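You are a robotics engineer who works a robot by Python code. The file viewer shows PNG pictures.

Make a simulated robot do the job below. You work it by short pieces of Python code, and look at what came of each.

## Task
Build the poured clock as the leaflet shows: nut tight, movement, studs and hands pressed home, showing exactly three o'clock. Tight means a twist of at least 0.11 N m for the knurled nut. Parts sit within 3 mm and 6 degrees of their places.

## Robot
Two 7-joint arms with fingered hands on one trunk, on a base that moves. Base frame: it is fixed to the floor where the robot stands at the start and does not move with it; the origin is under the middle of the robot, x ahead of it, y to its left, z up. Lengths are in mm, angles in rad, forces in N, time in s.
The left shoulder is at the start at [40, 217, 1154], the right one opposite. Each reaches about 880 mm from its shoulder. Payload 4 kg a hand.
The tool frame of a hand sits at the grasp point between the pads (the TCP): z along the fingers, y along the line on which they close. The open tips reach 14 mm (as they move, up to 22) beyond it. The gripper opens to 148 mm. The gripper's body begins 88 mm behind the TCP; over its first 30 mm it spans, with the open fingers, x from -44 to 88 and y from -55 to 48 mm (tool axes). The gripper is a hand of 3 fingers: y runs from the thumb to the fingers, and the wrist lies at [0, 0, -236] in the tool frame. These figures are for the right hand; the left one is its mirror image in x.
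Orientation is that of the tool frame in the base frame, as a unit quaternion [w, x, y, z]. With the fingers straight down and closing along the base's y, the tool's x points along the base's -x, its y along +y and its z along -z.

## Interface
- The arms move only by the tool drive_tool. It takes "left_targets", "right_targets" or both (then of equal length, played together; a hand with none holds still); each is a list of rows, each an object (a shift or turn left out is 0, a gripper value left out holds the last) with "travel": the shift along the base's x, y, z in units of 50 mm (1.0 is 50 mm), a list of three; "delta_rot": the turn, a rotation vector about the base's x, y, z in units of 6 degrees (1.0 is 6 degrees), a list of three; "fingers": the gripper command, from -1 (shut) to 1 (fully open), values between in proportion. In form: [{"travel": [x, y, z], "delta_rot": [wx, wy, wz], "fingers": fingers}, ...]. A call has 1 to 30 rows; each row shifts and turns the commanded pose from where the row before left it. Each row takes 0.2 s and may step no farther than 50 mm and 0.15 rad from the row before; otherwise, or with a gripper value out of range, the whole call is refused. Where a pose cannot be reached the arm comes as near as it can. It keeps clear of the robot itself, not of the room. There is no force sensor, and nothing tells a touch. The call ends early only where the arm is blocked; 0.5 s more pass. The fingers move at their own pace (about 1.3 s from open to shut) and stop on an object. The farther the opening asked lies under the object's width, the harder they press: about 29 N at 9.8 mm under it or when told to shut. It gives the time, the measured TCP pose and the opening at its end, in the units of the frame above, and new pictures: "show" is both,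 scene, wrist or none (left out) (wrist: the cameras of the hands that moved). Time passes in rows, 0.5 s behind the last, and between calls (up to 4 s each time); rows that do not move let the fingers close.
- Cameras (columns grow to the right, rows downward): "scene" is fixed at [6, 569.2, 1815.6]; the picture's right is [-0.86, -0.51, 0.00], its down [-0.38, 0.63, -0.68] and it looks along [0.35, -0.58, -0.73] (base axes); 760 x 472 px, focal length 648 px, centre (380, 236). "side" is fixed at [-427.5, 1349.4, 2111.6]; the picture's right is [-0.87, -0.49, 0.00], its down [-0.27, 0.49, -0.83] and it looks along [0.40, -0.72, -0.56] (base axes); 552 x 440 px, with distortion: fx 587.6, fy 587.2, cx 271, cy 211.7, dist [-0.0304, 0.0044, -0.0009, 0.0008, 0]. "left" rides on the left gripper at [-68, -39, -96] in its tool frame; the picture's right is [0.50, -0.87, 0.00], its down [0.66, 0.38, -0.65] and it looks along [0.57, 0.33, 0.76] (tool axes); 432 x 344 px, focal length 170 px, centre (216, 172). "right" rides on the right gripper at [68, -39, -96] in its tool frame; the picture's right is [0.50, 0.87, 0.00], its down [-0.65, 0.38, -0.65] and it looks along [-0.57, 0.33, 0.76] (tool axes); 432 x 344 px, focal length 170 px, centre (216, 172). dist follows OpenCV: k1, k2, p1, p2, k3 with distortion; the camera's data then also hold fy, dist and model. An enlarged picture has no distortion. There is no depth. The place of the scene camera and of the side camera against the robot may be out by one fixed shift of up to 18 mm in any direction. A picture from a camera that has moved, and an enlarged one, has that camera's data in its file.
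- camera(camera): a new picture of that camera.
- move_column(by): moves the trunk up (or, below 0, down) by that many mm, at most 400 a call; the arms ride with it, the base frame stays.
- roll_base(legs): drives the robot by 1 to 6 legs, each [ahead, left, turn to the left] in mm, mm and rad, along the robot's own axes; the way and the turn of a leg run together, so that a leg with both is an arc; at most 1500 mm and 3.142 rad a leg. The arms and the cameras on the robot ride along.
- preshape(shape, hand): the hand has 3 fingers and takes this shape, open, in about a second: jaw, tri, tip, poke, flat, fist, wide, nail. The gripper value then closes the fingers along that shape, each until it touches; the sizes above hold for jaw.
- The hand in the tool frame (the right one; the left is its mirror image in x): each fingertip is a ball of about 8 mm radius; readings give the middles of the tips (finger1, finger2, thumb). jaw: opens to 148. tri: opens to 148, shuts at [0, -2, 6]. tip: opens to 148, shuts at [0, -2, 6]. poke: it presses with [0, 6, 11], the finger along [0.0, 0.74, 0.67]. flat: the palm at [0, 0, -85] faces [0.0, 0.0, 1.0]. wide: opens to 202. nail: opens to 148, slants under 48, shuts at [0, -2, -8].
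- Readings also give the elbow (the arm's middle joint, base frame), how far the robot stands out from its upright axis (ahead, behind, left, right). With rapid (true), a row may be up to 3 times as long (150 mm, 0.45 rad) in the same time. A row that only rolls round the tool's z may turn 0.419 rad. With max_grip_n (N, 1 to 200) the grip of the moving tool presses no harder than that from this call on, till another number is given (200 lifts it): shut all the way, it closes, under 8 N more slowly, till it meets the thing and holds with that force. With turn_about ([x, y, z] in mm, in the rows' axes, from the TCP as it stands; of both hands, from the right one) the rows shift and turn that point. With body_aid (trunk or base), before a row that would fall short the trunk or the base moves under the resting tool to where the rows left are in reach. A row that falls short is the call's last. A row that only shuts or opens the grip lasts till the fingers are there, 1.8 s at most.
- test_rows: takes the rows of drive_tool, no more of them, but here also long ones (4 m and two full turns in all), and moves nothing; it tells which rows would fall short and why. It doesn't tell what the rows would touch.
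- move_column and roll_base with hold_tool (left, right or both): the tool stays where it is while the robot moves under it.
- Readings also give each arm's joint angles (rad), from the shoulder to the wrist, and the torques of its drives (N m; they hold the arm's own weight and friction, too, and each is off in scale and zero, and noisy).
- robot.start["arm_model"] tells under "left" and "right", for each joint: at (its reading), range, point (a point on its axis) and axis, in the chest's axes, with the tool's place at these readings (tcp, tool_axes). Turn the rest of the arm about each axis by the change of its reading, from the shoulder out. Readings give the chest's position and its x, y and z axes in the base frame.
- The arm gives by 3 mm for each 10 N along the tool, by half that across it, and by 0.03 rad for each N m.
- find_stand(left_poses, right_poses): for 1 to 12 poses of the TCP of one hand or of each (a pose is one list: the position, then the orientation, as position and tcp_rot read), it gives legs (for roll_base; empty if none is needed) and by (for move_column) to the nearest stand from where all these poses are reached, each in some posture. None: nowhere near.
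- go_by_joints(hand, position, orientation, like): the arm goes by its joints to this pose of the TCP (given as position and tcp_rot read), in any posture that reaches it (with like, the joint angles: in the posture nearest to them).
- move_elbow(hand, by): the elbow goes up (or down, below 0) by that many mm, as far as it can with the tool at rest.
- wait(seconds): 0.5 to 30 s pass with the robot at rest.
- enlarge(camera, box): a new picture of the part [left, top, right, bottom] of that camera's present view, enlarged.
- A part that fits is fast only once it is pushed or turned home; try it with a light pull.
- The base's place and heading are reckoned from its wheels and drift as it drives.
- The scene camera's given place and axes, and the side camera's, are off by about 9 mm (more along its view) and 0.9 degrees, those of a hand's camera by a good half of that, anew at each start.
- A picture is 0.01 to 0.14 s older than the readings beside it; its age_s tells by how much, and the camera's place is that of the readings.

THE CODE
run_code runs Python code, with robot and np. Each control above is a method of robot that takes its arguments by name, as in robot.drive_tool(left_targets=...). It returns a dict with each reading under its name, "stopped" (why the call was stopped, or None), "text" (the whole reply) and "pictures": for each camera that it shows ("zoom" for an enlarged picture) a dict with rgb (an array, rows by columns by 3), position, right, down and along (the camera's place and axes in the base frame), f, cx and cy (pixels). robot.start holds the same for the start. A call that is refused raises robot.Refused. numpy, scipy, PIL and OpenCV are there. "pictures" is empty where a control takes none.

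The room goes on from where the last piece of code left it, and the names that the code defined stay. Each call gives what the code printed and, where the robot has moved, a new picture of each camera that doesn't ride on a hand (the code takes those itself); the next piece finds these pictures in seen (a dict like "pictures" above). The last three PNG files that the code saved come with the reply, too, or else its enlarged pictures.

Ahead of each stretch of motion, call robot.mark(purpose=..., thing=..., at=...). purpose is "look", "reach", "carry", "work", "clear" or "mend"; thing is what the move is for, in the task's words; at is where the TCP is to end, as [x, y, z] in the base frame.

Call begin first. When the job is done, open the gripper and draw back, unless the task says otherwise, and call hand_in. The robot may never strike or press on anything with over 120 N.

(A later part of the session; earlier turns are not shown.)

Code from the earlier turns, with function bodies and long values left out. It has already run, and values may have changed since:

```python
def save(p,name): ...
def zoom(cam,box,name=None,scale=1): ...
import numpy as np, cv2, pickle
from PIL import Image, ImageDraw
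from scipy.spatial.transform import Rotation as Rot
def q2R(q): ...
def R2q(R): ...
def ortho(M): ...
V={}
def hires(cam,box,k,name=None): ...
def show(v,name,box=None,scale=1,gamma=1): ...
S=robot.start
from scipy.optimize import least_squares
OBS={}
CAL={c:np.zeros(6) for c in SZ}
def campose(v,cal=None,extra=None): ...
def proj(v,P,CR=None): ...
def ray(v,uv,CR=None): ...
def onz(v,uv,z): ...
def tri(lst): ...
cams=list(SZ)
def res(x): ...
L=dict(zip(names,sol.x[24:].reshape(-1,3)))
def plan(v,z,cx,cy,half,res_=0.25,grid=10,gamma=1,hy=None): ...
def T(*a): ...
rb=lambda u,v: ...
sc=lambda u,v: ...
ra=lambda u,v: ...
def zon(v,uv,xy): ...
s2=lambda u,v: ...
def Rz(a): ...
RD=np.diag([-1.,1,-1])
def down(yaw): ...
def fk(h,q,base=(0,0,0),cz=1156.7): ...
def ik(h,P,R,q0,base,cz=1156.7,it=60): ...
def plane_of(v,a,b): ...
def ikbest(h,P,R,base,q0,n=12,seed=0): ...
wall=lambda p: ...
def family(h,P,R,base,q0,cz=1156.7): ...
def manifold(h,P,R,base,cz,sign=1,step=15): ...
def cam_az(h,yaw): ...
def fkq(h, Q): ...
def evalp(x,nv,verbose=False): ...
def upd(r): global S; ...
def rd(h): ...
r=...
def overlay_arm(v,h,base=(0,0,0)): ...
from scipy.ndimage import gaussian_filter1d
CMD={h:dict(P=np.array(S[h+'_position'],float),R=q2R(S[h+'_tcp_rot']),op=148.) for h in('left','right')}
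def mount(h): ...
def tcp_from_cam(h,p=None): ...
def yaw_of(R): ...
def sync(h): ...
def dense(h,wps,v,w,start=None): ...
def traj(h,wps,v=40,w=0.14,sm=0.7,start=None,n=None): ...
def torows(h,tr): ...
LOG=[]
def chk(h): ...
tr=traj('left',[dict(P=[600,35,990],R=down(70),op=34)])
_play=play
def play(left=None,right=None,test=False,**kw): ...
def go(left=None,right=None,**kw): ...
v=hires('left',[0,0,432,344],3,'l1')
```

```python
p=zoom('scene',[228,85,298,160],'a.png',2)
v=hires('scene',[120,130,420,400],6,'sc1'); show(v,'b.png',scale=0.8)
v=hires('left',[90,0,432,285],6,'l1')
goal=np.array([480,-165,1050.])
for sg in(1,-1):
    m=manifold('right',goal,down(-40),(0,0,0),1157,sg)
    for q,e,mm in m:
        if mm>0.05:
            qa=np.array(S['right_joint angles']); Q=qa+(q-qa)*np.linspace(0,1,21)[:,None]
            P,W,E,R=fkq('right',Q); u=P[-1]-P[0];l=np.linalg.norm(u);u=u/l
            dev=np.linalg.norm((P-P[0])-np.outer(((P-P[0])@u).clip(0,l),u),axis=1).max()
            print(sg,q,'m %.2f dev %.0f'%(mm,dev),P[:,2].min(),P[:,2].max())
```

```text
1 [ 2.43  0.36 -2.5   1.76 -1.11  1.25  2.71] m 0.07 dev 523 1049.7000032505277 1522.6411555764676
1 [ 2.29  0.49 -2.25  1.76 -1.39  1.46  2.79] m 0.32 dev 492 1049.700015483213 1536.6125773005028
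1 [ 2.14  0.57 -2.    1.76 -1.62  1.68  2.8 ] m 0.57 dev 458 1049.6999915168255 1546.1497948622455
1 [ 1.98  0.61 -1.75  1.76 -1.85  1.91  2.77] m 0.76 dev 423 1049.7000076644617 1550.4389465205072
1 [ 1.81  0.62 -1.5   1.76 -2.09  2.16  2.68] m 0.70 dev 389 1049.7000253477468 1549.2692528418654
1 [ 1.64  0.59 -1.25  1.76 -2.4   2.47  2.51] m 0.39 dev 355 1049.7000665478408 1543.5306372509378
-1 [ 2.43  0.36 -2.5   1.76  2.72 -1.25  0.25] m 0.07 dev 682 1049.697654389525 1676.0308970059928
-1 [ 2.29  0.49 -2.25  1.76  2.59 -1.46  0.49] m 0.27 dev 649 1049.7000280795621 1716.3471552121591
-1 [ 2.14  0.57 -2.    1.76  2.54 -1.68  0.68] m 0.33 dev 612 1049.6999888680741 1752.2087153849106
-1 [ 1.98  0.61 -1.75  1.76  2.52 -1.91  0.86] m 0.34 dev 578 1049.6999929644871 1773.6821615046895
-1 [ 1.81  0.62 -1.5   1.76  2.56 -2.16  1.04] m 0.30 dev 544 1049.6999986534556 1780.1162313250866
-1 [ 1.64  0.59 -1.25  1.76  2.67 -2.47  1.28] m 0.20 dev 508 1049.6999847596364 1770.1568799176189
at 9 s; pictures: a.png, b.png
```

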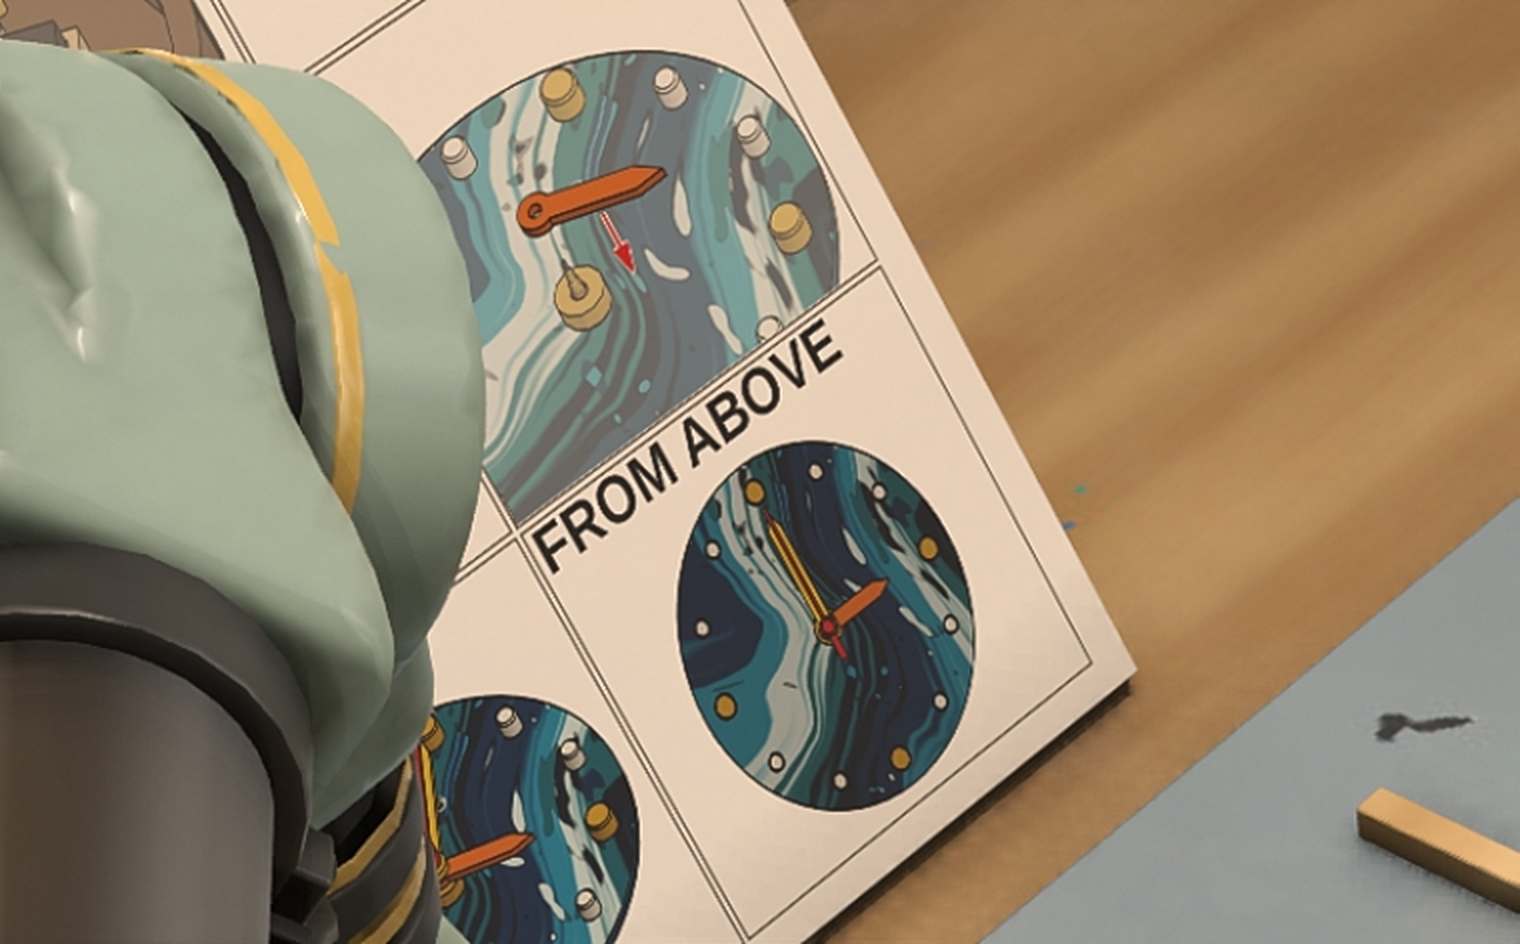

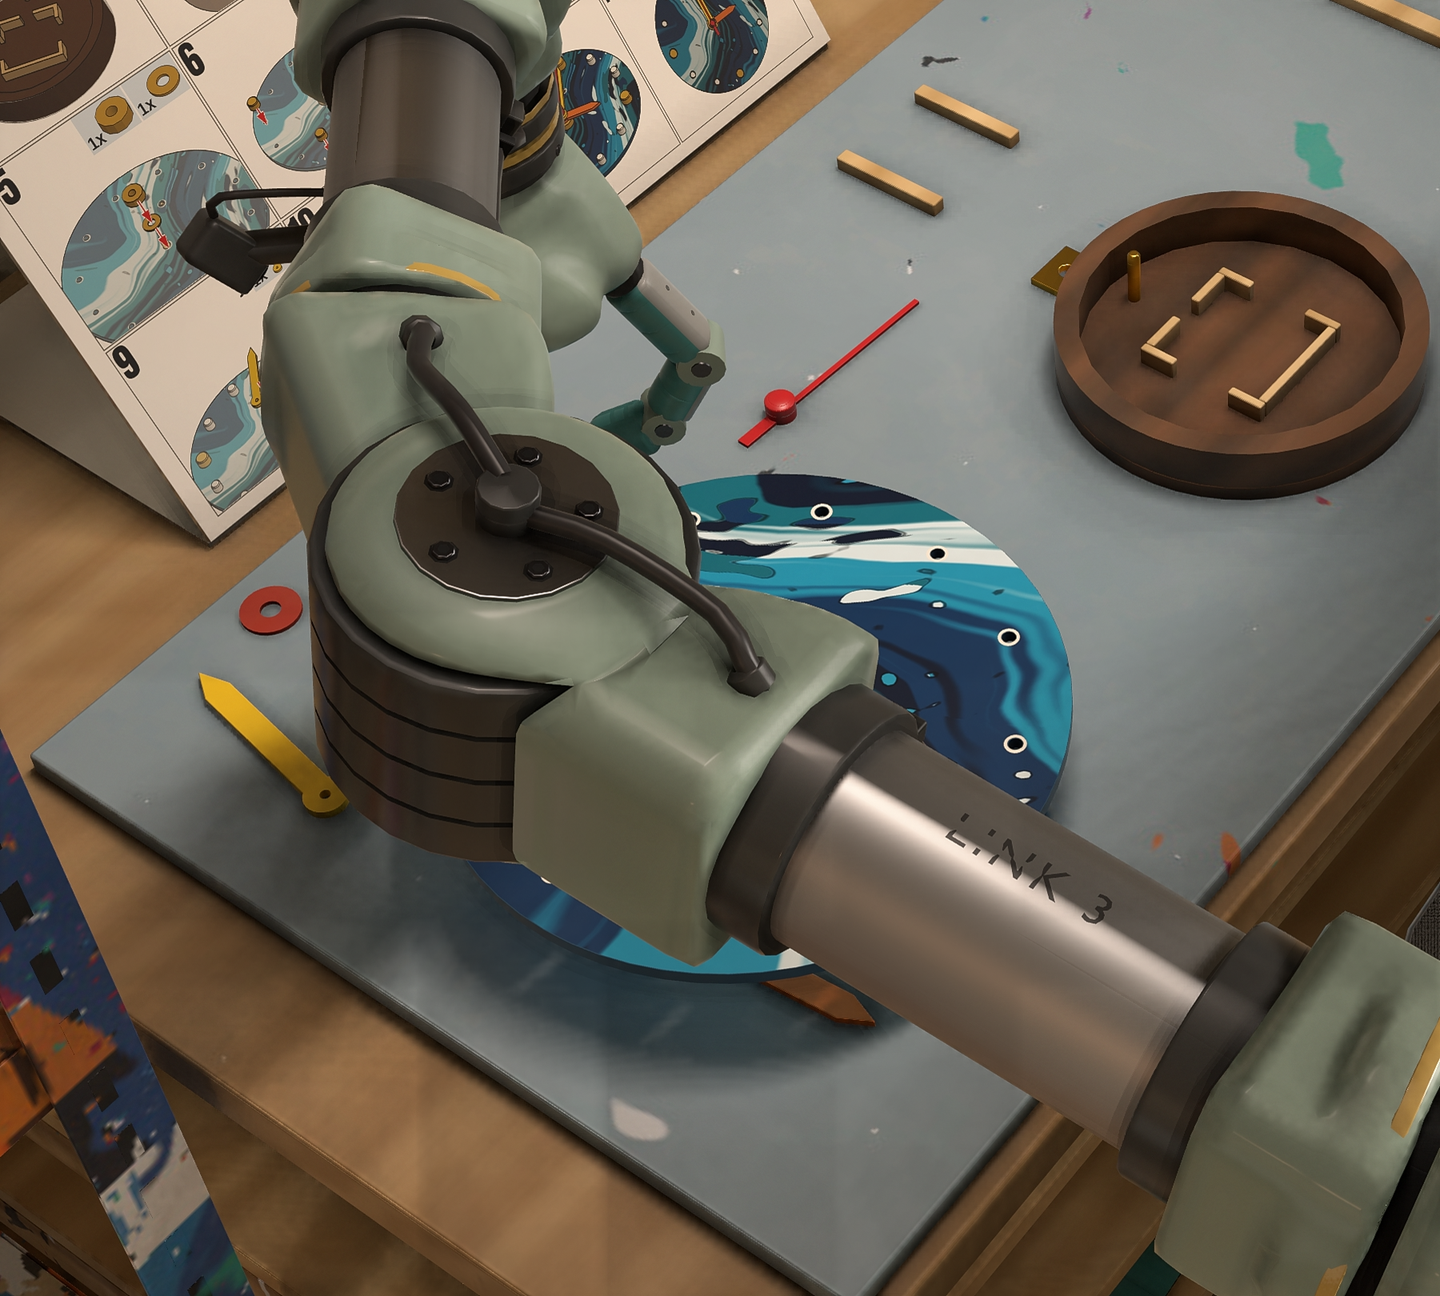

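```python
robot.mark(purpose='reach',thing='movement',at=[483,-691,852])
try:
    r=upd(robot.go_by_joints(hand='right',position=[480,-165,1050],orientation=R2q(down(-40)),like=[1.98,0.61,-1.75,1.76,2.52,-1.91,0.86]))
    print(rd('right'),S['right_elbow'])
except robot.Refused as e: print('refused',e)
```

```text
right t=20.1 P=[ 480.  -163.  1049.6] q=[-0.001, 0.341, 0.94, 0.001] op=148.0 j=[ 1.99  0.62 -1.75  1.78  2.52 -1.9   0.87] [330.5, -405.3, 1278.1]
at 20 s; pictures: scene, side
```

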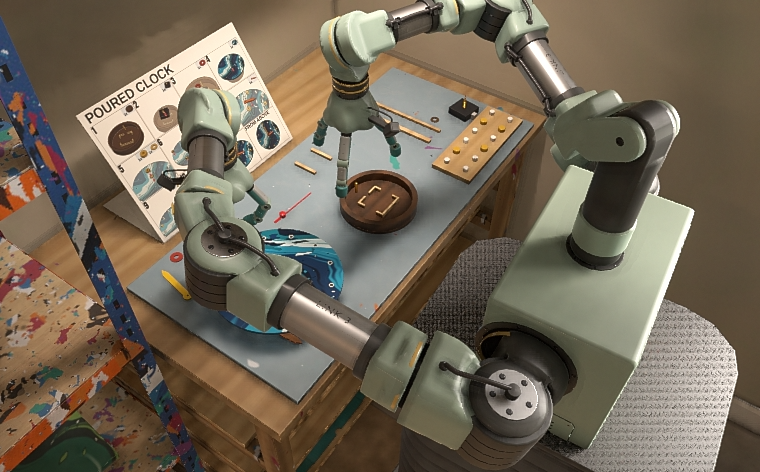

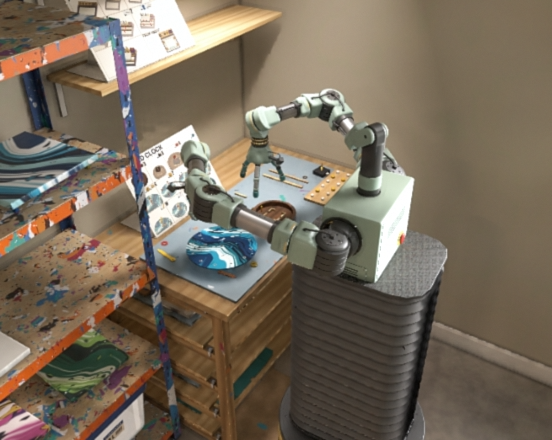

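```python
v=hires('right',[60,0,380,240],5,'r1'); show(v,'a.png',scale=0.8)
sync('right'); chk('right')
robot.mark(purpose='reach',thing='movement',at=[483,-691,852])
r=upd(robot.roll_base(legs=[[61,-97,-0.344]],hold_tool='left'))
print(r['text'])
for h in CMD: print(tcp_from_cam(h)[0],yaw_of(tcp_from_cam(h)[1]))
```

```text
right t=20.1 P=[ 480.  -163.  1049.6] q=[-0.001, 0.341, 0.94, 0.001] op=148.0 j=[ 1.99  0.62 -1.75  1.78  2.52 -1.9   0.87]
   cam-TCP [ 480.29 -163.23 1049.55] yaw -40.04 err [0. 0. 0.] rot err mrad [0. 0. 0.]
   tips [[70.8, 40.7, 6.4], [-70.8, 41.5, 6.5], [0.0, -82.8, 6.0]] tq [16.36, -0.65, 6.63, -1.47, 0.17, -0.05, 0.25]
t: 23.6
left_position: [599.9, 29.2, 989.3]
left_tcp_rot: [0.001, -0.568, 0.823, 0.002]
left_opening: 33.2
left_shape: nail
left_fingertips: [[-22.1, 12.3, -7.8], [20.4, 12.2, -7.2], [-0.6, -25.2, -7.8]]
left_joint angles: [1.799, 1.005, -1.662, 1.826, -2.093, 2.0, 0.154]
left_joint torques: [13.8, -2.04, 9.45, -0.2, -0.05, 0.12, -0.14]
left_elbow: [459.1, 284.5, 1200.3]
right_position: [433.8, -426.1, 1050.1]
right_tcp_rot: [-0.001, 0.504, 0.864, 0.001]
right_opening: 148.0
right_shape: jaw
right_fingertips: [[70.8, 40.7, 6.4], [-70.8, 41.5, 6.5], [0.0, -82.8, 6.0]]
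right_joint angles: [2.0, 0.607, -1.756, 1.796, 2.525, -1.894, 0.888]
right_joint torques: [15.37, -0.51, 6.79, -2.13, 0.09, -0.07, 0.14]
right_elbow: [212.5, -595.7, 1280.8]
trunk travel left (down, up): [-326.0, 180.0]
robot x, y, heading: [39.7, -106.0, -0.357]
stands out: [570.0, 276.0, 572.0, 477.0]
chest position: [47.6, -114.3, 1156.3]
chest axes: [[0.9372, -0.3488, -0.0085], [0.3488, 0.9372, 0.0057], [0.006, -0.0083, 0.9999]]
[598.89  30.   988.3 ] 69.31763339098814
[ 433.3  -425.81 1048.37] -60.405616217443736
at 24 s; pictures: scene, side, a.png
```

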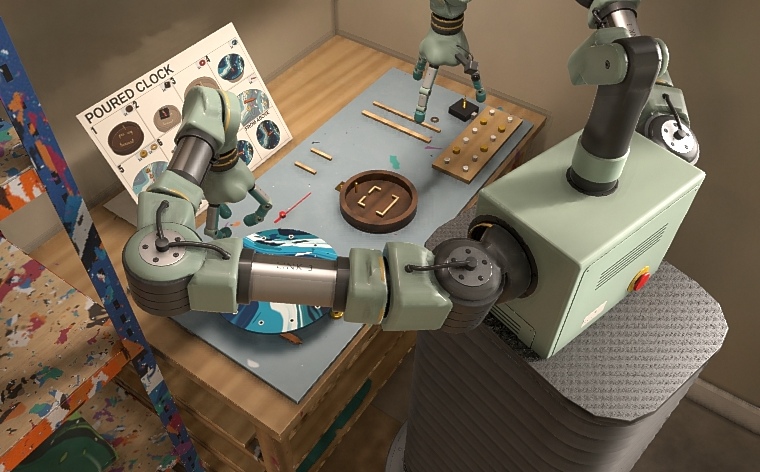

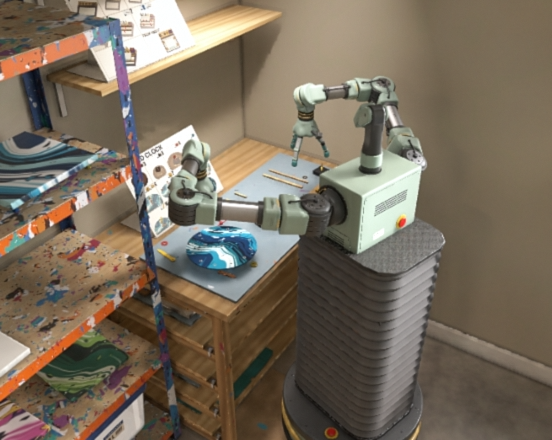

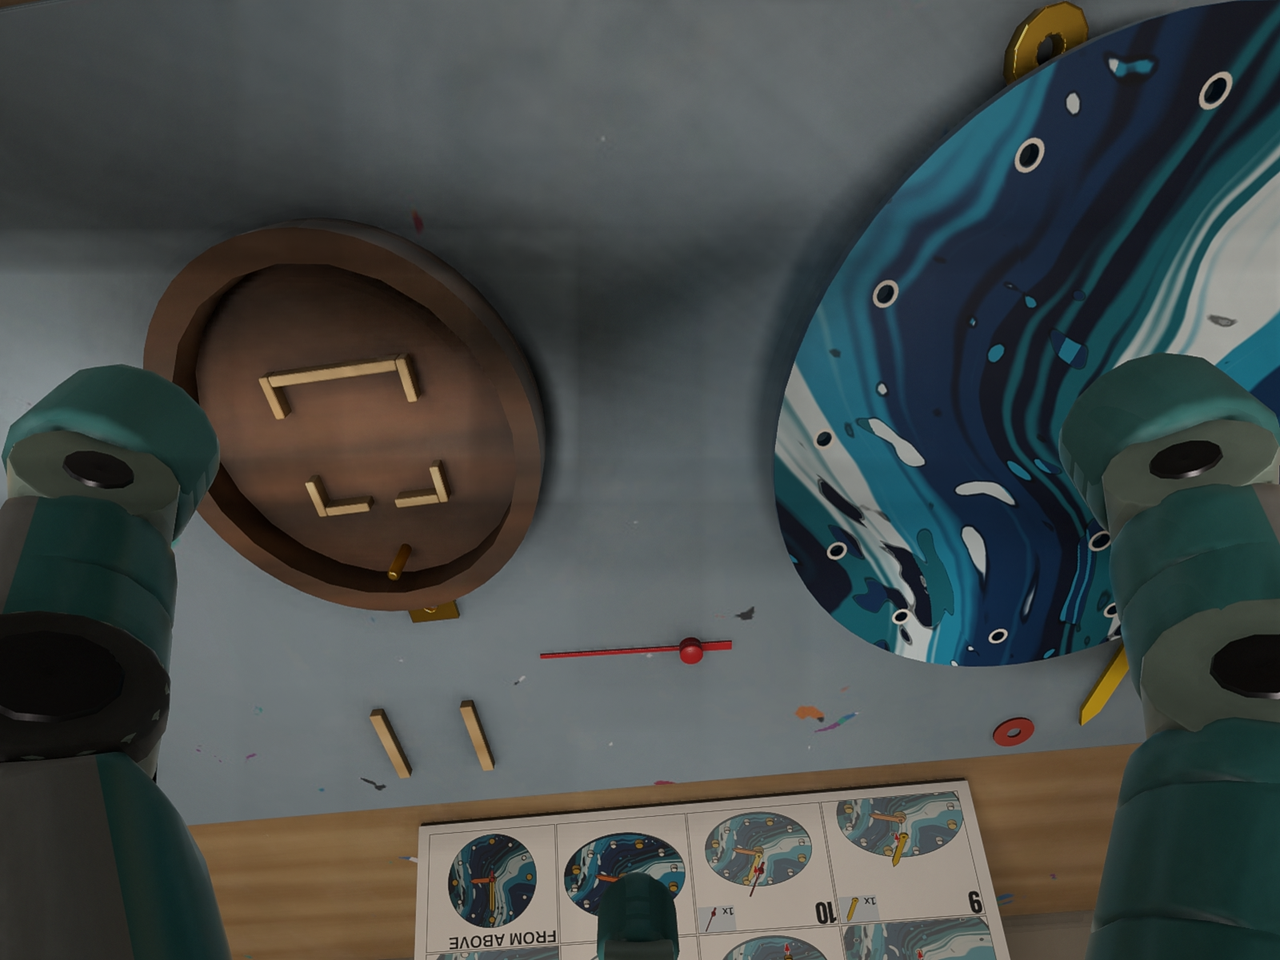

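```python
sync('left');sync('right')
v=hires('right',[0,0,432,270],5,'r2'); show(v,'a.png',scale=0.6)
v=hires('left',[90,0,432,285],5,'l2')
v=hires('scene',[280,60,540,250],6,'sc2')
def sample(v,P,CR=None):
    uv=proj(v,P,CR).astype(np.float32)-.5
    sh=uv.shape[:-1]; uv2=uv.reshape(-1,sh[-1],2) if len(sh)>1 else uv[None]
    o=cv2.remap(v['rgb'],uv2[...,0],uv2[...,1],cv2.INTER_CUBIC,borderMode=cv2.BORDER_CONSTANT).astype(np.float32)
    return o.reshape(*sh,3)
def inview(v,P,m=10):
    C,R=campose(v)
    if (np.asarray(P)-C)@R[:,2]<20: return False
    u=proj(v,P); h,w=v['rgb'].shape[:2]; return m<u[0]<w-m and m<u[1]<h-m
def patch(v,P,half,res_):
    n=int(round(half/res_)); g=np.arange(-n,n+1)*res_
    Q=np.stack([P[0]+np.repeat(g[:,None],len(g),1),P[1]+np.repeat(g[None,:],len(g),0),np.full((len(g),len(g)),P[2])],-1)
    return sample(v,Q)
def hp(im,res_,s1=0.45,s2=3.0):
    l=np.log(im+12); return cv2.GaussianBlur(l,(0,0),s1/res_)-cv2.GaussianBlur(l,(0,0),s2/res_)
def subpix(c):
    i,j=np.unravel_index(np.argmax(c),c.shape)
    if i in(0,c.shape[0]-1) or j in(0,c.shape[1]-1): return None,c[i,j]
    di=0.5*(c[i-1,j]-c[i+1,j])/(c[i-1,j]-2*c[i,j]+c[i+1,j]); dj=0.5*(c[i,j-1]-c[i,j+1])/(c[i,j-1]-2*c[i,j]+c[i,j+1])
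    return np.array([i+di-(c.shape[0]-1)/2,j+dj-(c.shape[1]-1)/2]),c[i,j]
def match(vref,Pref,v,P,half=8,search=5,res_=0.2):
    a=hp(patch(vref,Pref,half+4,res_),res_); k=int(round(4/res_)); a=a[k:-k,k:-k]
    b=hp(patch(v,P,half+search+4,res_),res_)[k:-k,k:-k]
    d,sc_=subpix(cv2.matchTemplate(b,a,cv2.TM_CCOEFF_NORMED))
    if d is None: return None,0
    return np.array([P[0]+d[0]*res_,P[1]+d[1]*res_,P[2]]),sc_
def edge_circle(v,P,r,pol=0,win=1.2,ang=None,fixr=True,it=3,ch=None,n=72,verbose=False):
    """fit a horizontal circle; pol=+1: brighter outside, -1: darker outside, 0: any colour change"""
    P=np.array(P,float); a=np.linspace(0,2*np.pi,n,endpoint=False) if ang is None else np.radians(np.asarray(ang,float))
    U=np.c_[np.cos(a),np.sin(a),0*a]
    for k in range(it):
        w=win if k<it-1 else min(win,0.7)
        t=np.arange(-w-0.4,w+0.41,0.04)
        im=sample(v,P+U[:,None,:]*(r+t)[None,:,None])
        if ch is not None: im=ch(im)[...,None]
        g=gaussian_filter1d(im,4,axis=1,order=1)
        g=np.linalg.norm(g,axis=2) if pol==0 else pol*g.mean(2)
        g=g[:,10:-10]; tt=t[10:-10]; i=g.argmax(1); st=g.max(1); e=tt[i]
        ok=(i>0)&(i<len(tt)-1)&(st>0.25*np.percentile(st,75))&(st>0)
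        A=U[:,:2] if fixr else np.c_[U[:,:2],np.ones(len(a))]
        wt=ok*1.0
        if ok.sum()<5: return None,r,9,0
        for j in range(12):
            x=np.linalg.lstsq(A*wt[:,None],e*wt,rcond=None)[0]; rs_=e-A@x
            wt=ok/np.sqrt(1+(rs_/max(0.08,0.5*0.7**j))**2)**1.5
        P[:2]+=x[:2]
        if not fixr: r+=x[2]
    inl=ok&(np.abs(rs_)<0.2)
    return P,r,float(np.sqrt(np.mean(rs_[inl]**2))) if inl.any() else 9,inl.mean()
def ring(v,P,r1,r2,search=4):
    """white ring r1..r2 round a dark hole"""
    res_=0.15; b=patch(v,P,r2+1.5+search,res_).min(2)
    n=int(round((r2+1.5)/res_)); g=np.arange(-n,n+1)*res_; rr=np.hypot(g[:,None],g[None,:])
    tpl=np.where(rr<r1,0.,np.where(rr<r2,1.,0.4)).astype(np.float32)
    d,sc_=subpix(cv2.matchTemplate(b,cv2.GaussianBlur(tpl,(0,0),1.5),cv2.TM_CCOEFF_NORMED))
    if d is None or sc_<0.45: return None,sc_
    Q=np.array([P[0]+d[0]*res_,P[1]+d[1]*res_,P[2]])
    Q2,r,rms,fr=edge_circle(v,Q,r1,pol=1,win=0.7,fixr=False,ch=lambda im:im.min(-1))
    if Q2 is None or fr<0.75 or abs(r-r1)>0.45: return None,sc_
    return Q2,r
for n in ['dc','dp','d11','d10','d6','d5']:
    print(n,edge_circle(V['l0'],L[n],{'dc':4.3,'dp':3.3}.get(n,2.7),pol=1,fixr=False,ch=lambda im:im.min(-1)),edge_circle(V['l0'],L[n],{'dc':5.8,'dp':4.8}.get(n,4.3),pol=-1,fixr=False,ch=lambda im:im.min(-1))[1])
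Image.fromarray(plan(V['sc2'],817.7,620,-480,230,0.5,grid=50,hy=320)).save('b.png')
```

```text
dc (array([537.69,  11.24, 869.37]), np.float64(4.635526390582933), 0.031090034693717374, np.float64(1.0)) 6.059024496096961
dp (array([593.23,  32.78, 869.38]), np.float64(3.7273234939377144), 0.029174117869174534, np.float64(0.6805555555555556)) 5.141088588493499
d11 (array([603.14,  92.45, 869.3 ]), np.float64(3.022635659080635), 0.033404306409588434, np.float64(1.0)) 4.4635945994411985
d10 (array([553.7 , 114.25, 869.45]), np.float64(3.0218898532141427), 0.05092997378476988, np.float64(1.0)) 4.47377802319046
d6 (array([440.5 , -26.39, 869.36]), np.float64(3.0220724934382144), 0.04882091642145871, np.float64(1.0)) 4.490259979793029
d5 (array([472.35, -69.97, 869.39]), np.float64(2.9836739421905656), 0.03404558419669094, np.float64(1.0)) 4.420848445043418
at 24 s; pictures: a.png, b.png
```

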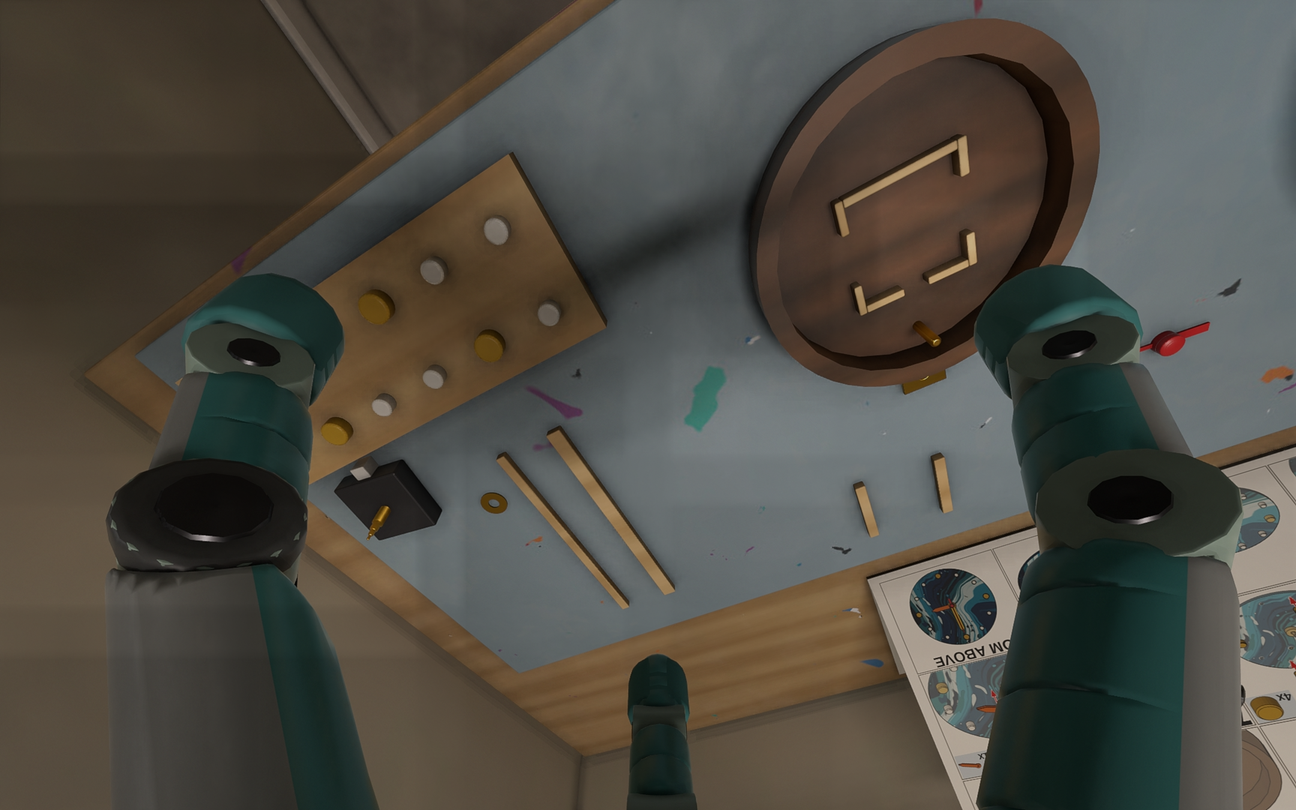

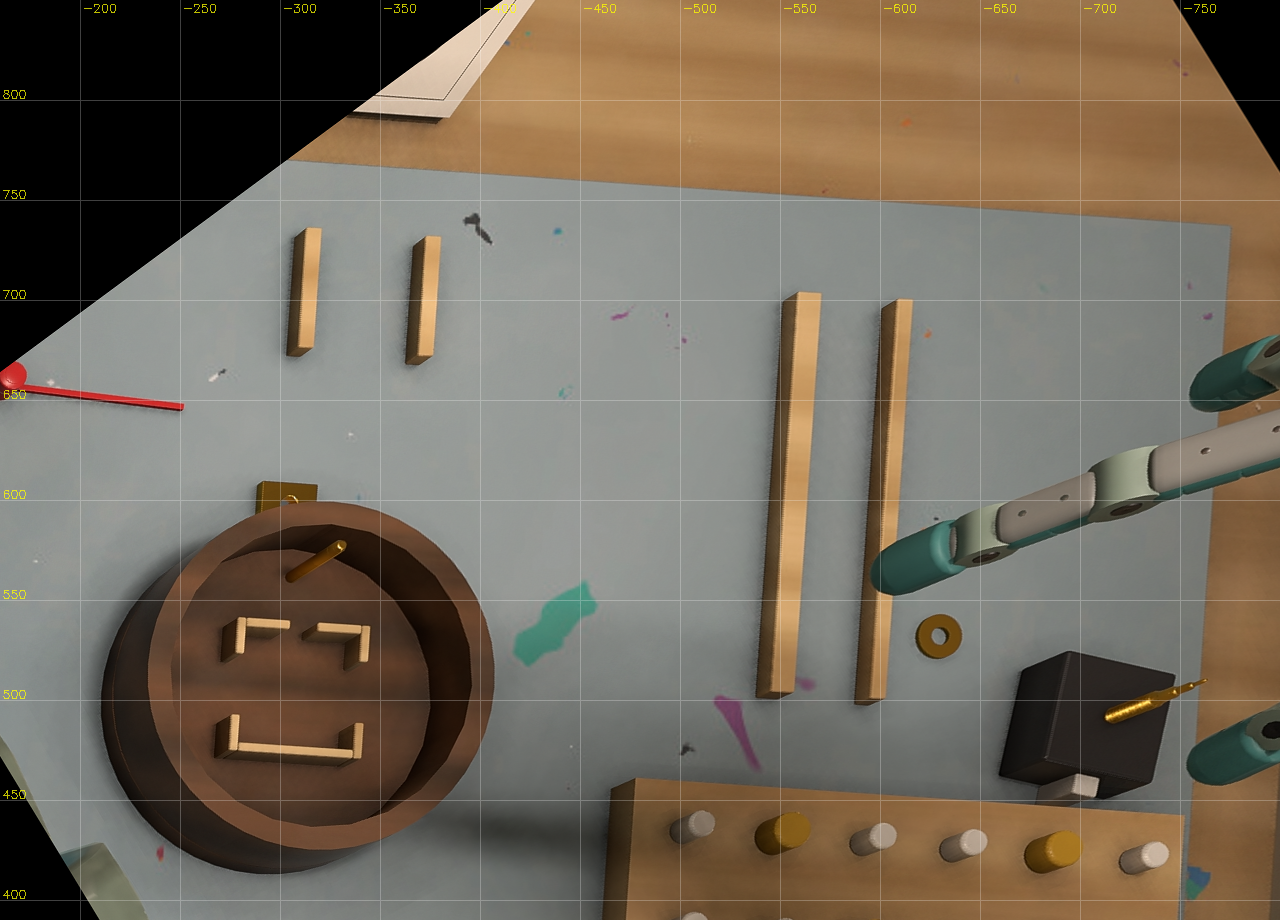

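```python
Image.fromarray(plan(V['sc1'],817.7,590,-70,240,0.5,grid=50,hy=290)).save('a.png')
Image.fromarray(plan(V['r1'],817.7,590,-70,240,0.5,grid=50,hy=290,gamma=0.7)).save('b.png')
Image.fromarray(plan(V['l2'],817.7,590,-70,240,0.5,grid=50,hy=290,gamma=0.8)).save('c.png')
```

```text
at 24 s; pictures: a.png, b.png, c.png
```

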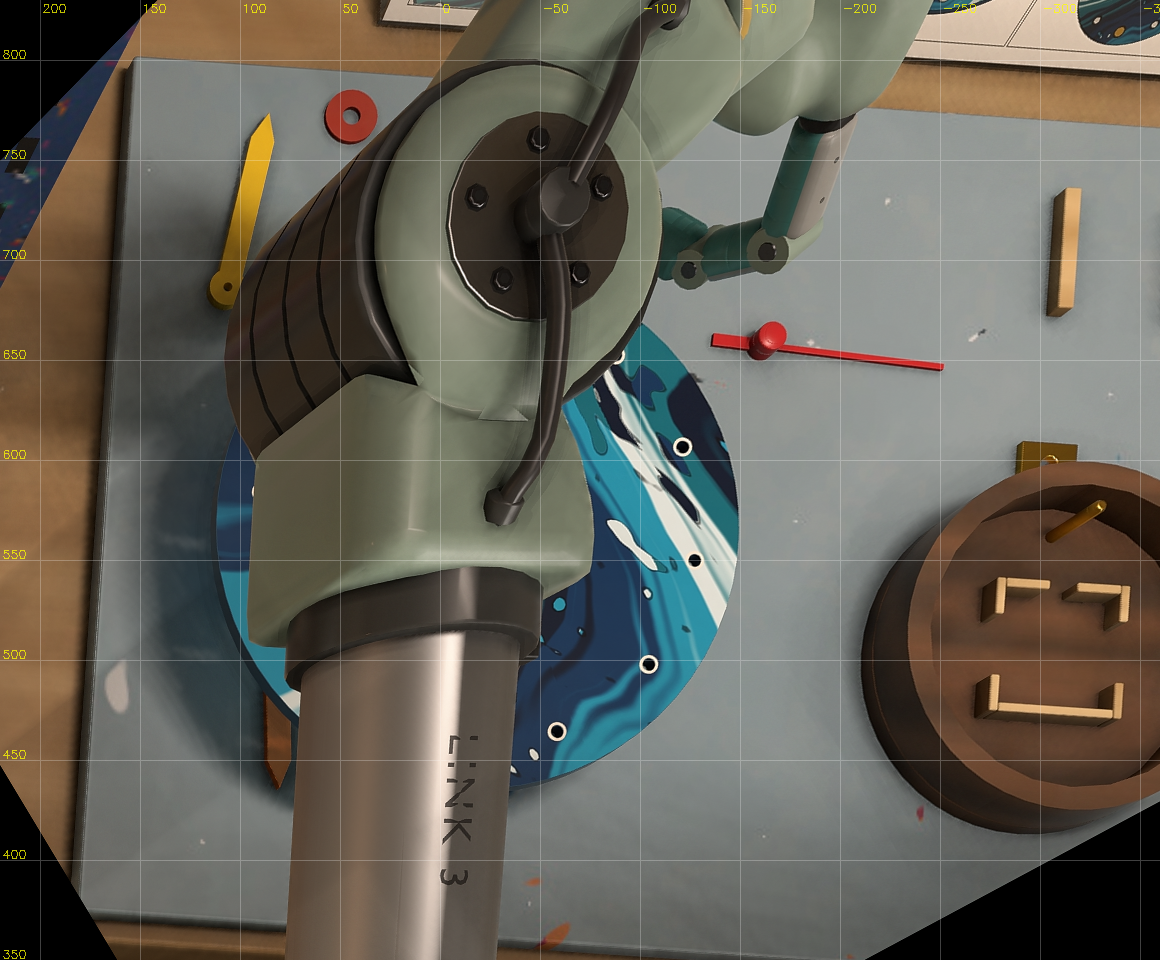

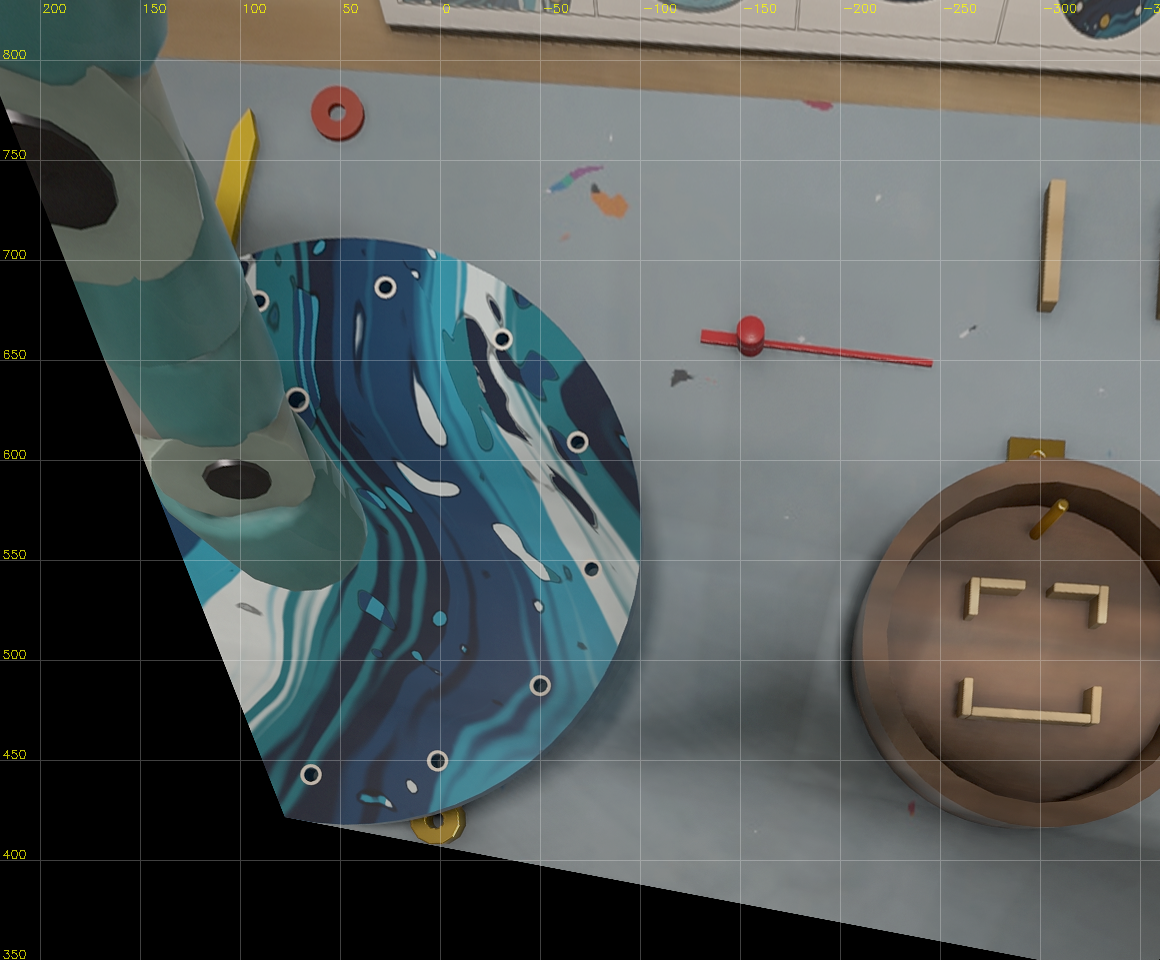

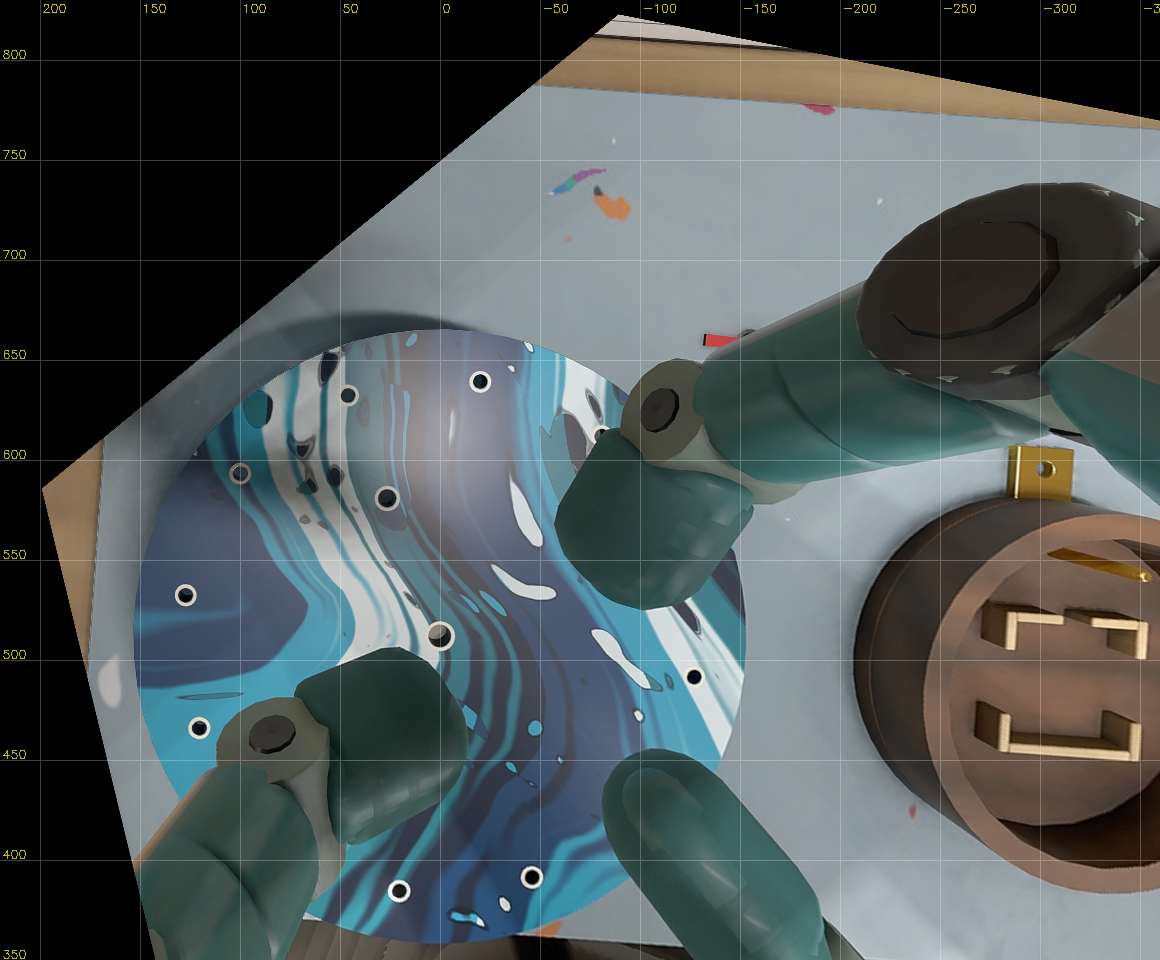

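```python
ZM=817.7
MATREF={}
def addmat(name,vn,x,y,half=7):
    P=np.array([x,y,ZM]); MATREF[name]=(vn,proj(V[vn],P),half); L[name]=P
OBS_old=OBS; L_old=dict(L); OBS={}; L={}
for i,(x,y,hf) in enumerate([(737,-398,11),(734,-439,6),(692,-470,7),(682,-500,6),(654,-442,6),(662,-269,7),(633,-335,5),(569,-179,5),(550,-450,11),(525,-424,11),(497,-523,9),(472,-536,8),(475,-503,7),(423,-240,6),(477,-446,5),(683,-624,5),(692,-764,5)]): addmat('m%d'%i,'sc2',x,y,hf)
addmat('m20','sc0a',587,-633,10)
for i,(x,y,hf) in enumerate([(729,-223,5),(412,-162,5),(409,119,5),(482,162,9),(389,-46,6),(745,146,5),(364,-59,8)]): addmat('m%d'%(30+i),'sc1',x,y,hf)
for i,(x,y,hf) in enumerate([(737,-62,9),(728,-86,12),(710,-64,5),(759,-87,5),(776,-190,9)]): addmat('m%d'%(40+i),'l2',x,y,hf)
addmat('m50','r1',641,-120,8)
DIAL={'d0':np.array([538.07,11.23,869.37,np.radians(21.3)])}; DG=np.array([104.4,59.2])
dn=['dc','dp']+['d%d'%i for i in range(1,13)]
def dial_pts(pose,dg=None):
    dg=DG if dg is None else dg
    loc=np.array([[0,0,0],[dg[1],0,0]]+[[dg[0]*np.cos(-i*np.pi/6),dg[0]*np.sin(-i*np.pi/6),0] for i in range(1,13)])
    R=Rz(pose[3]) if len(pose)==4 else Rot.from_rotvec([pose[4],pose[5],0]).as_matrix()@Rz(pose[3])
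    return dict(zip(dn,loc@R.T+pose[:3]))
RR={'dc':(4.63,6.06),'dp':(3.73,5.14)}
sn=['%s%d'%(c,i) for c in 'AB' for i in range(6)]; gold=['A1','A4','B2','B4']
for n in sn: L[n]=L_old[n].copy()
def mmpx(v,P): C,R=campose(v); return ((np.asarray(P)-C)@R[:,2])/v['f']
def obs_mat(vn,search=8,thr=0.72):
    v=V[vn]; o={}
    for n,(rv,uv,hf) in MATREF.items():
        if rv==vn: o[n]=np.array(uv); continue
        if not inview(v,L[n],20): continue
        if abs(ray(v,proj(v,L[n]))[1][2])<0.35: continue
        Q,s_=match(V[rv],onz(V[rv],uv,L[n][2]),v,L[n],hf,search)
        if Q is not None and s_>thr: o[n]=proj(v,Q)
    return o
def obs_dial(vn,pose,search=5,skip=()):
    v=V[vn]; o={}
    for n,P in dial_pts(pose).items():
        if n in skip or not inview(v,P,15): continue
        Q,r=ring(v,P,*RR.get(n,(3.02,4.47)),search=search)
        if Q is not None: o[n]=proj(v,Q)
    return o
for vn in ['sc0a','sc0b','sc1','sc2','sd0','l0','l1','l2','r0','r1','r2']:
    OBS[vn]=obs_mat(vn); OBS[vn].update(obs_dial(vn,DIAL['d0'],8)); V[vn]['dial']='d0'; V[vn]['ep']=1 if vn in('l2','r2') else 0
    print(vn,list(OBS[vn]))
```

```text
sc0a ['m2', 'm3', 'm4', 'm8', 'm9', 'm10', 'm11', 'm12', 'm13', 'm14', 'm15', 'm16', 'm20']
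sc0b ['m7', 'm13', 'm31', 'm32', 'm33', 'm35', 'm36', 'd3', 'd4', 'd5', 'd9', 'd10', 'd11']
sc1 ['m0', 'm1', 'm4', 'm5', 'm6', 'm7', 'm8', 'm9', 'm13', 'm30', 'm31', 'm32', 'm33', 'm34', 'm35', 'm36', 'd3', 'd4', 'd5', 'd6']
sc2 ['m0', 'm1', 'm2', 'm3', 'm4', 'm5', 'm6', 'm7', 'm8', 'm9', 'm10', 'm11', 'm12', 'm13', 'm14', 'm15', 'm16', 'd3', 'd4']
sd0 ['m8', 'm10', 'm11', 'm12', 'm14', 'm15', 'm16', 'm20', 'm32', 'm33', 'm34', 'm36', 'm40', 'm41', 'm43', 'm44', 'dc', 'd3', 'd4']
l0 ['m13', 'm31', 'm32', 'm34', 'dc', 'd5', 'd6', 'd7', 'd8', 'd9', 'd10', 'd11']
l1 ['m12', 'm13', 'm14', 'm40', 'm41', 'm42', 'm43', 'm44', 'd9', 'd10', 'd11']
l2 ['m0', 'm1', 'm7', 'm12', 'm13', 'm14', 'm30', 'm40', 'm41', 'm42', 'm43', 'm44', 'dc', 'dp', 'd1', 'd4', 'd6', 'd7', 'd9', 'd10', 'd11', 'd12']
r0 ['m0', 'm1', 'm2', 'm3', 'm4', 'm8', 'm9', 'm10', 'm11', 'm12', 'm13', 'm14', 'm15', 'm20', 'm31', 'm34', 'm36', 'm40', 'm41', 'm42', 'm43', 'm50']
r1 ['m0', 'm1', 'm2', 'm3', 'm4', 'm5', 'm6', 'm7', 'm13', 'm30', 'm31', 'm40', 'm41', 'm42', 'm43', 'm44', 'm50', 'dp', 'd1', 'd2', 'd3', 'd4', 'd5', 'd6', 'd7']
r2 ['m0', 'm1', 'm2', 'm3', 'm4', 'm5', 'm6', 'm7', 'm8', 'm9', 'm10', 'm11', 'm12', 'm14', 'm15', 'm16', 'm20']
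at 24 s; pictures: none, as the robot has not moved
```

```python
for vn in('sc0a','sd0','r0'):
    for n in sn+['shaft','pin','bw']:
        if n in OBS_old[vn]: OBS[vn][n]=np.array(OBS_old[vn][n],float)
for n in('shaft','pin','bw'): L[n]=L_old[n].copy()
EP={0:np.zeros(3)}   # planar offset of earlier stands against the present one
CUR_EP=1
SC6=np.array([1,1,1,.001,.001,.001])
def campose(v,cal=None,extra=None,ep=None):
    c=(cal or CAL)[v['cam']]
    C=v['C']+v['R']@c[:3]; R=v['R']@Rot.from_rotvec(c[3:]).as_matrix()
    if v['cam'] in('left','right'):
        e=v.get('e') if extra is None else extra
        if e is not None: C=C+e[:3]; R=Rot.from_rotvec(e[3:]).as_matrix()@R
        k=v.get('ep',CUR_EP); E_=(ep or EP)
        if k in E_:
            g=E_[k]; o=np.array([450,-200,0]); C=Rz(g[2])@(C-o)+o+[g[0],g[1],0]; R=Rz(g[2])@R
    return C,R
from scipy.sparse import lil_matrix
def BA(verbose=True,sp=0.6,sr=1.2):
    global ZM,DG
    vs=[k for k in OBS if len(OBS[k])]; hv=[k for k in vs if V[k]['cam'] in('left','right')]
    cnt={}
    for k in vs:
        for n in OBS[k]: cnt[n]=cnt.get(n,0)+1
    mats=[n for n in cnt if n in MATREF]; studs=[n for n in cnt if n in sn]; free=[n for n in cnt if n not in mats+studs+dn and cnt[n]>1]
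    dk=sorted({V[k].get('dial') for k in vs if any(n in dn for n in OBS[k])})
    idx={};x0=[]
    def add(key,val): idx[key]=slice(len(x0),len(x0)+len(val)); x0.extend(val)
    for c in cams: add(('cal',c),CAL[c]/SC6)
    for k in hv: add(('e',k),V[k].get('e',np.zeros(6))/SC6)
    for k in EP: add(('ep',k),EP[k]/[1,1,.001])
    for k in dk: add(('dial',k),DIAL[k]/[1,1,1,.01,.01,.01][:len(DIAL[k])])
    add('dg',DG); add('zm',[ZM]); add('zs',[np.mean([L[n][2] for n in sn])])
    for n in mats+studs: add(n,L[n][:2])
    for n in free: add(n,L[n])
    def unpack(x):
        cal={c:x[idx['cal',c]]*SC6 for c in cams}; ep={k:x[idx['ep',k]]*[1,1,.001] for k in EP}
        P={n:np.r_[x[idx[n]],x[idx['zm']]] for n in mats}; P.update({n:np.r_[x[idx[n]],x[idx['zs']]] for n in studs}); P.update({n:x[idx[n]] for n in free})
        dp={k:x[idx['dial',k]]*[1,1,1,.01,.01,.01][:len(DIAL[k])] for k in dk}
        return cal,ep,P,dp
    def res(x,detail=False):
        cal,ep,P,dp=unpack(x); D={k:dial_pts(dp[k],x[idx['dg']]) for k in dk}; out=[];det={}
        for k in vs:
            v=V[k]; CR=campose(v,cal,x[idx['e',k]]*SC6 if k in hv else None,ep)
            ns=[n for n in OBS[k] if n in P or n in dn]
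            X=np.array([P[n] if n in P else D[v['dial']][n] for n in ns])
            e=proj(v,X,CR)-np.array([OBS[k][n] for n in ns]); mp=((X-CR[0])@CR[1][:,2])/v['f']
            sig=np.array([np.hypot(0.4,0.06/m) if n in dn else np.hypot(0.5,0.12/m) if n in MATREF else np.hypot(0.9,0.15/m) for n,m in zip(ns,mp)])
            out.append((e/sig[:,None]).ravel()); det[k]=dict(zip(ns,np.linalg.norm(e,axis=1)*mp))
        for c in cams: out.append(cal[c]/([14,14,14,.015,.015,.015] if c in('scene','side') else [4,4,4,.008,.008,.008]))
        for k in hv: out.append(x[idx['e',k]]/([sp]*3+[sr]*3)/V[k].get('loose',1))
        for k in EP: out.append(x[idx['ep',k]]/[8,8,15])
        return det if detail else np.concatenate(out)
    s=least_squares(res,np.array(x0),loss='soft_l1',x_scale='jac',max_nfev=25)
    cal,ep,P,dp=unpack(s.x); CAL.update(cal); EP.update(ep); L.update(P); DIAL.update(dp); DG=s.x[idx['dg']]; ZM=float(s.x[idx['zm']][0])
    for k in hv: V[k]['e']=s.x[idx['e',k]]*SC6
    if verbose:
        det=res(s.x,True)
        for c in cams: print(c,CAL[c]/SC6)
        print('ep',{k:EP[k]/[1,1,.001] for k in EP},'zm',ZM,'dg',DG,{k:(DIAL[k][:3],np.degrees(DIAL[k][3:])) for k in dk})
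        for k in vs: print(k,len(det[k]),'med %.2f'%np.median(list(det[k].values())),V[k]['e']/SC6 if k in hv else '',{n:round(float(e),1) for n,e in det[k].items() if e>0.7})
BA()
for vn in OBS:
    OBS[vn].update(obs_mat(vn,3)); OBS[vn].update(obs_dial(vn,DIAL['d0'],2))
BA()
print({n:L[n] for n in ['shaft','pin','bw','A0','A5','B0','B5']})
```

```text
scene [  5.73  -0.47 -15.18 -11.24  12.32  -8.56]
side [-0.83 -7.48 -8.52 -0.14 -7.36  3.2 ]
left [ 0.81  1.05  4.27  1.55 -1.25 -6.75]
right [-1.05  2.22 -0.1   2.58 -3.31 11.07]
ep {0: array([ 0.04, -0.71, -1.18])} zm 817.4373368327485 dg [104.44  59.81] {'d0': (array([537.89,  12.1 , 868.63]), array([21.21]))}
sc0a 28 med 0.14  {}
sc0b 13 med 0.08  {}
sc1 20 med 0.08  {}
sc2 19 med 0.09  {}
sd0 33 med 0.29  {'A2': 0.8, 'A5': 0.7}
l0 12 med 0.08 [ 0.56  0.63 -0.38  0.05 -0.46  0.23] {}
l1 11 med 0.05 [-0.49 -5.43  0.47 -0.17 -1.47 -1.25] {}
l2 22 med 0.08 [-1.1  -1.22  1.09 -0.41 -0.72  3.76] {}
r0 37 med 0.23 [ 0.39  0.31 -0.09 -0.95  0.12  0.28] {'m11': 1.0, 'm36': 1.1, 'A0': 0.7}
r1 25 med 0.12 [-0.77 -3.02  0.47  0.38  2.39 -0.04] {}
r2 17 med 0.10 [ 0.46  1.94  0.35  1.31 -2.21  2.95] {}
scene [  6.42   5.11 -18.29  -9.35  14.52 -10.09]
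side [  2.24   1.11 -15.88   2.31  -7.06   3.14]
left [-1.24  2.68  8.16  2.43  3.19 -8.67]
right [-2.48 -0.71 -1.39  3.94 -0.99  7.4 ]
ep {0: array([-1.08, -3.44, -5.27])} zm 813.8625890017181 dg [104.88  60.06] {'d0': (array([534.38,  12.18, 865.14]), array([21.25]))}
sc0a 28 med 0.10  {}
sc0b 13 med 0.05  {}
sc1 20 med 0.04  {}
sc2 19 med 0.04  {}
sd0 34 med 0.20  {'A2': 0.7, 'bw': 0.7}
l0 12 med 0.06 [ 0.08  0.28 -0.6   0.45  0.06  0.82] {}
l1 22 med 0.05 [ 0.4  -0.42 -0.02  0.02 -0.48 -0.72] {}
l2 22 med 0.04 [-0.22  0.15  0.58 -0.05  0.01  0.09] {}
r0 37 med 0.25 [0.03 0.16 0.11 0.1  0.44 1.03] {'m11': 1.0, 'm36': 0.7, 'A0': 0.8, 'A1': 0.7}
r1 25 med 0.04 [-0.67 -0.09 -0.57 -0.32  0.95 -0.16] {}
r2 19 med 0.03 [ 0.27 -0.16  0.38 -0.29 -1.29 -0.91] {}
{'shaft': array([ 480.55, -696.84,  868.29]), 'pin': array([ 554.17, -300.07,  849.8 ]), 'bw': array([ 529.4 , -633.61,  814.83]), 'A0': array([ 426.56, -492.74,  833.63]), 'A5': array([ 411.97, -717.38,  833.63]), 'B0': array([ 376.57, -489.28,  833.63]), 'B5': array([ 362.17, -714.34,  833.63])}
at 24 s; pictures: none, as the robot has not moved
```

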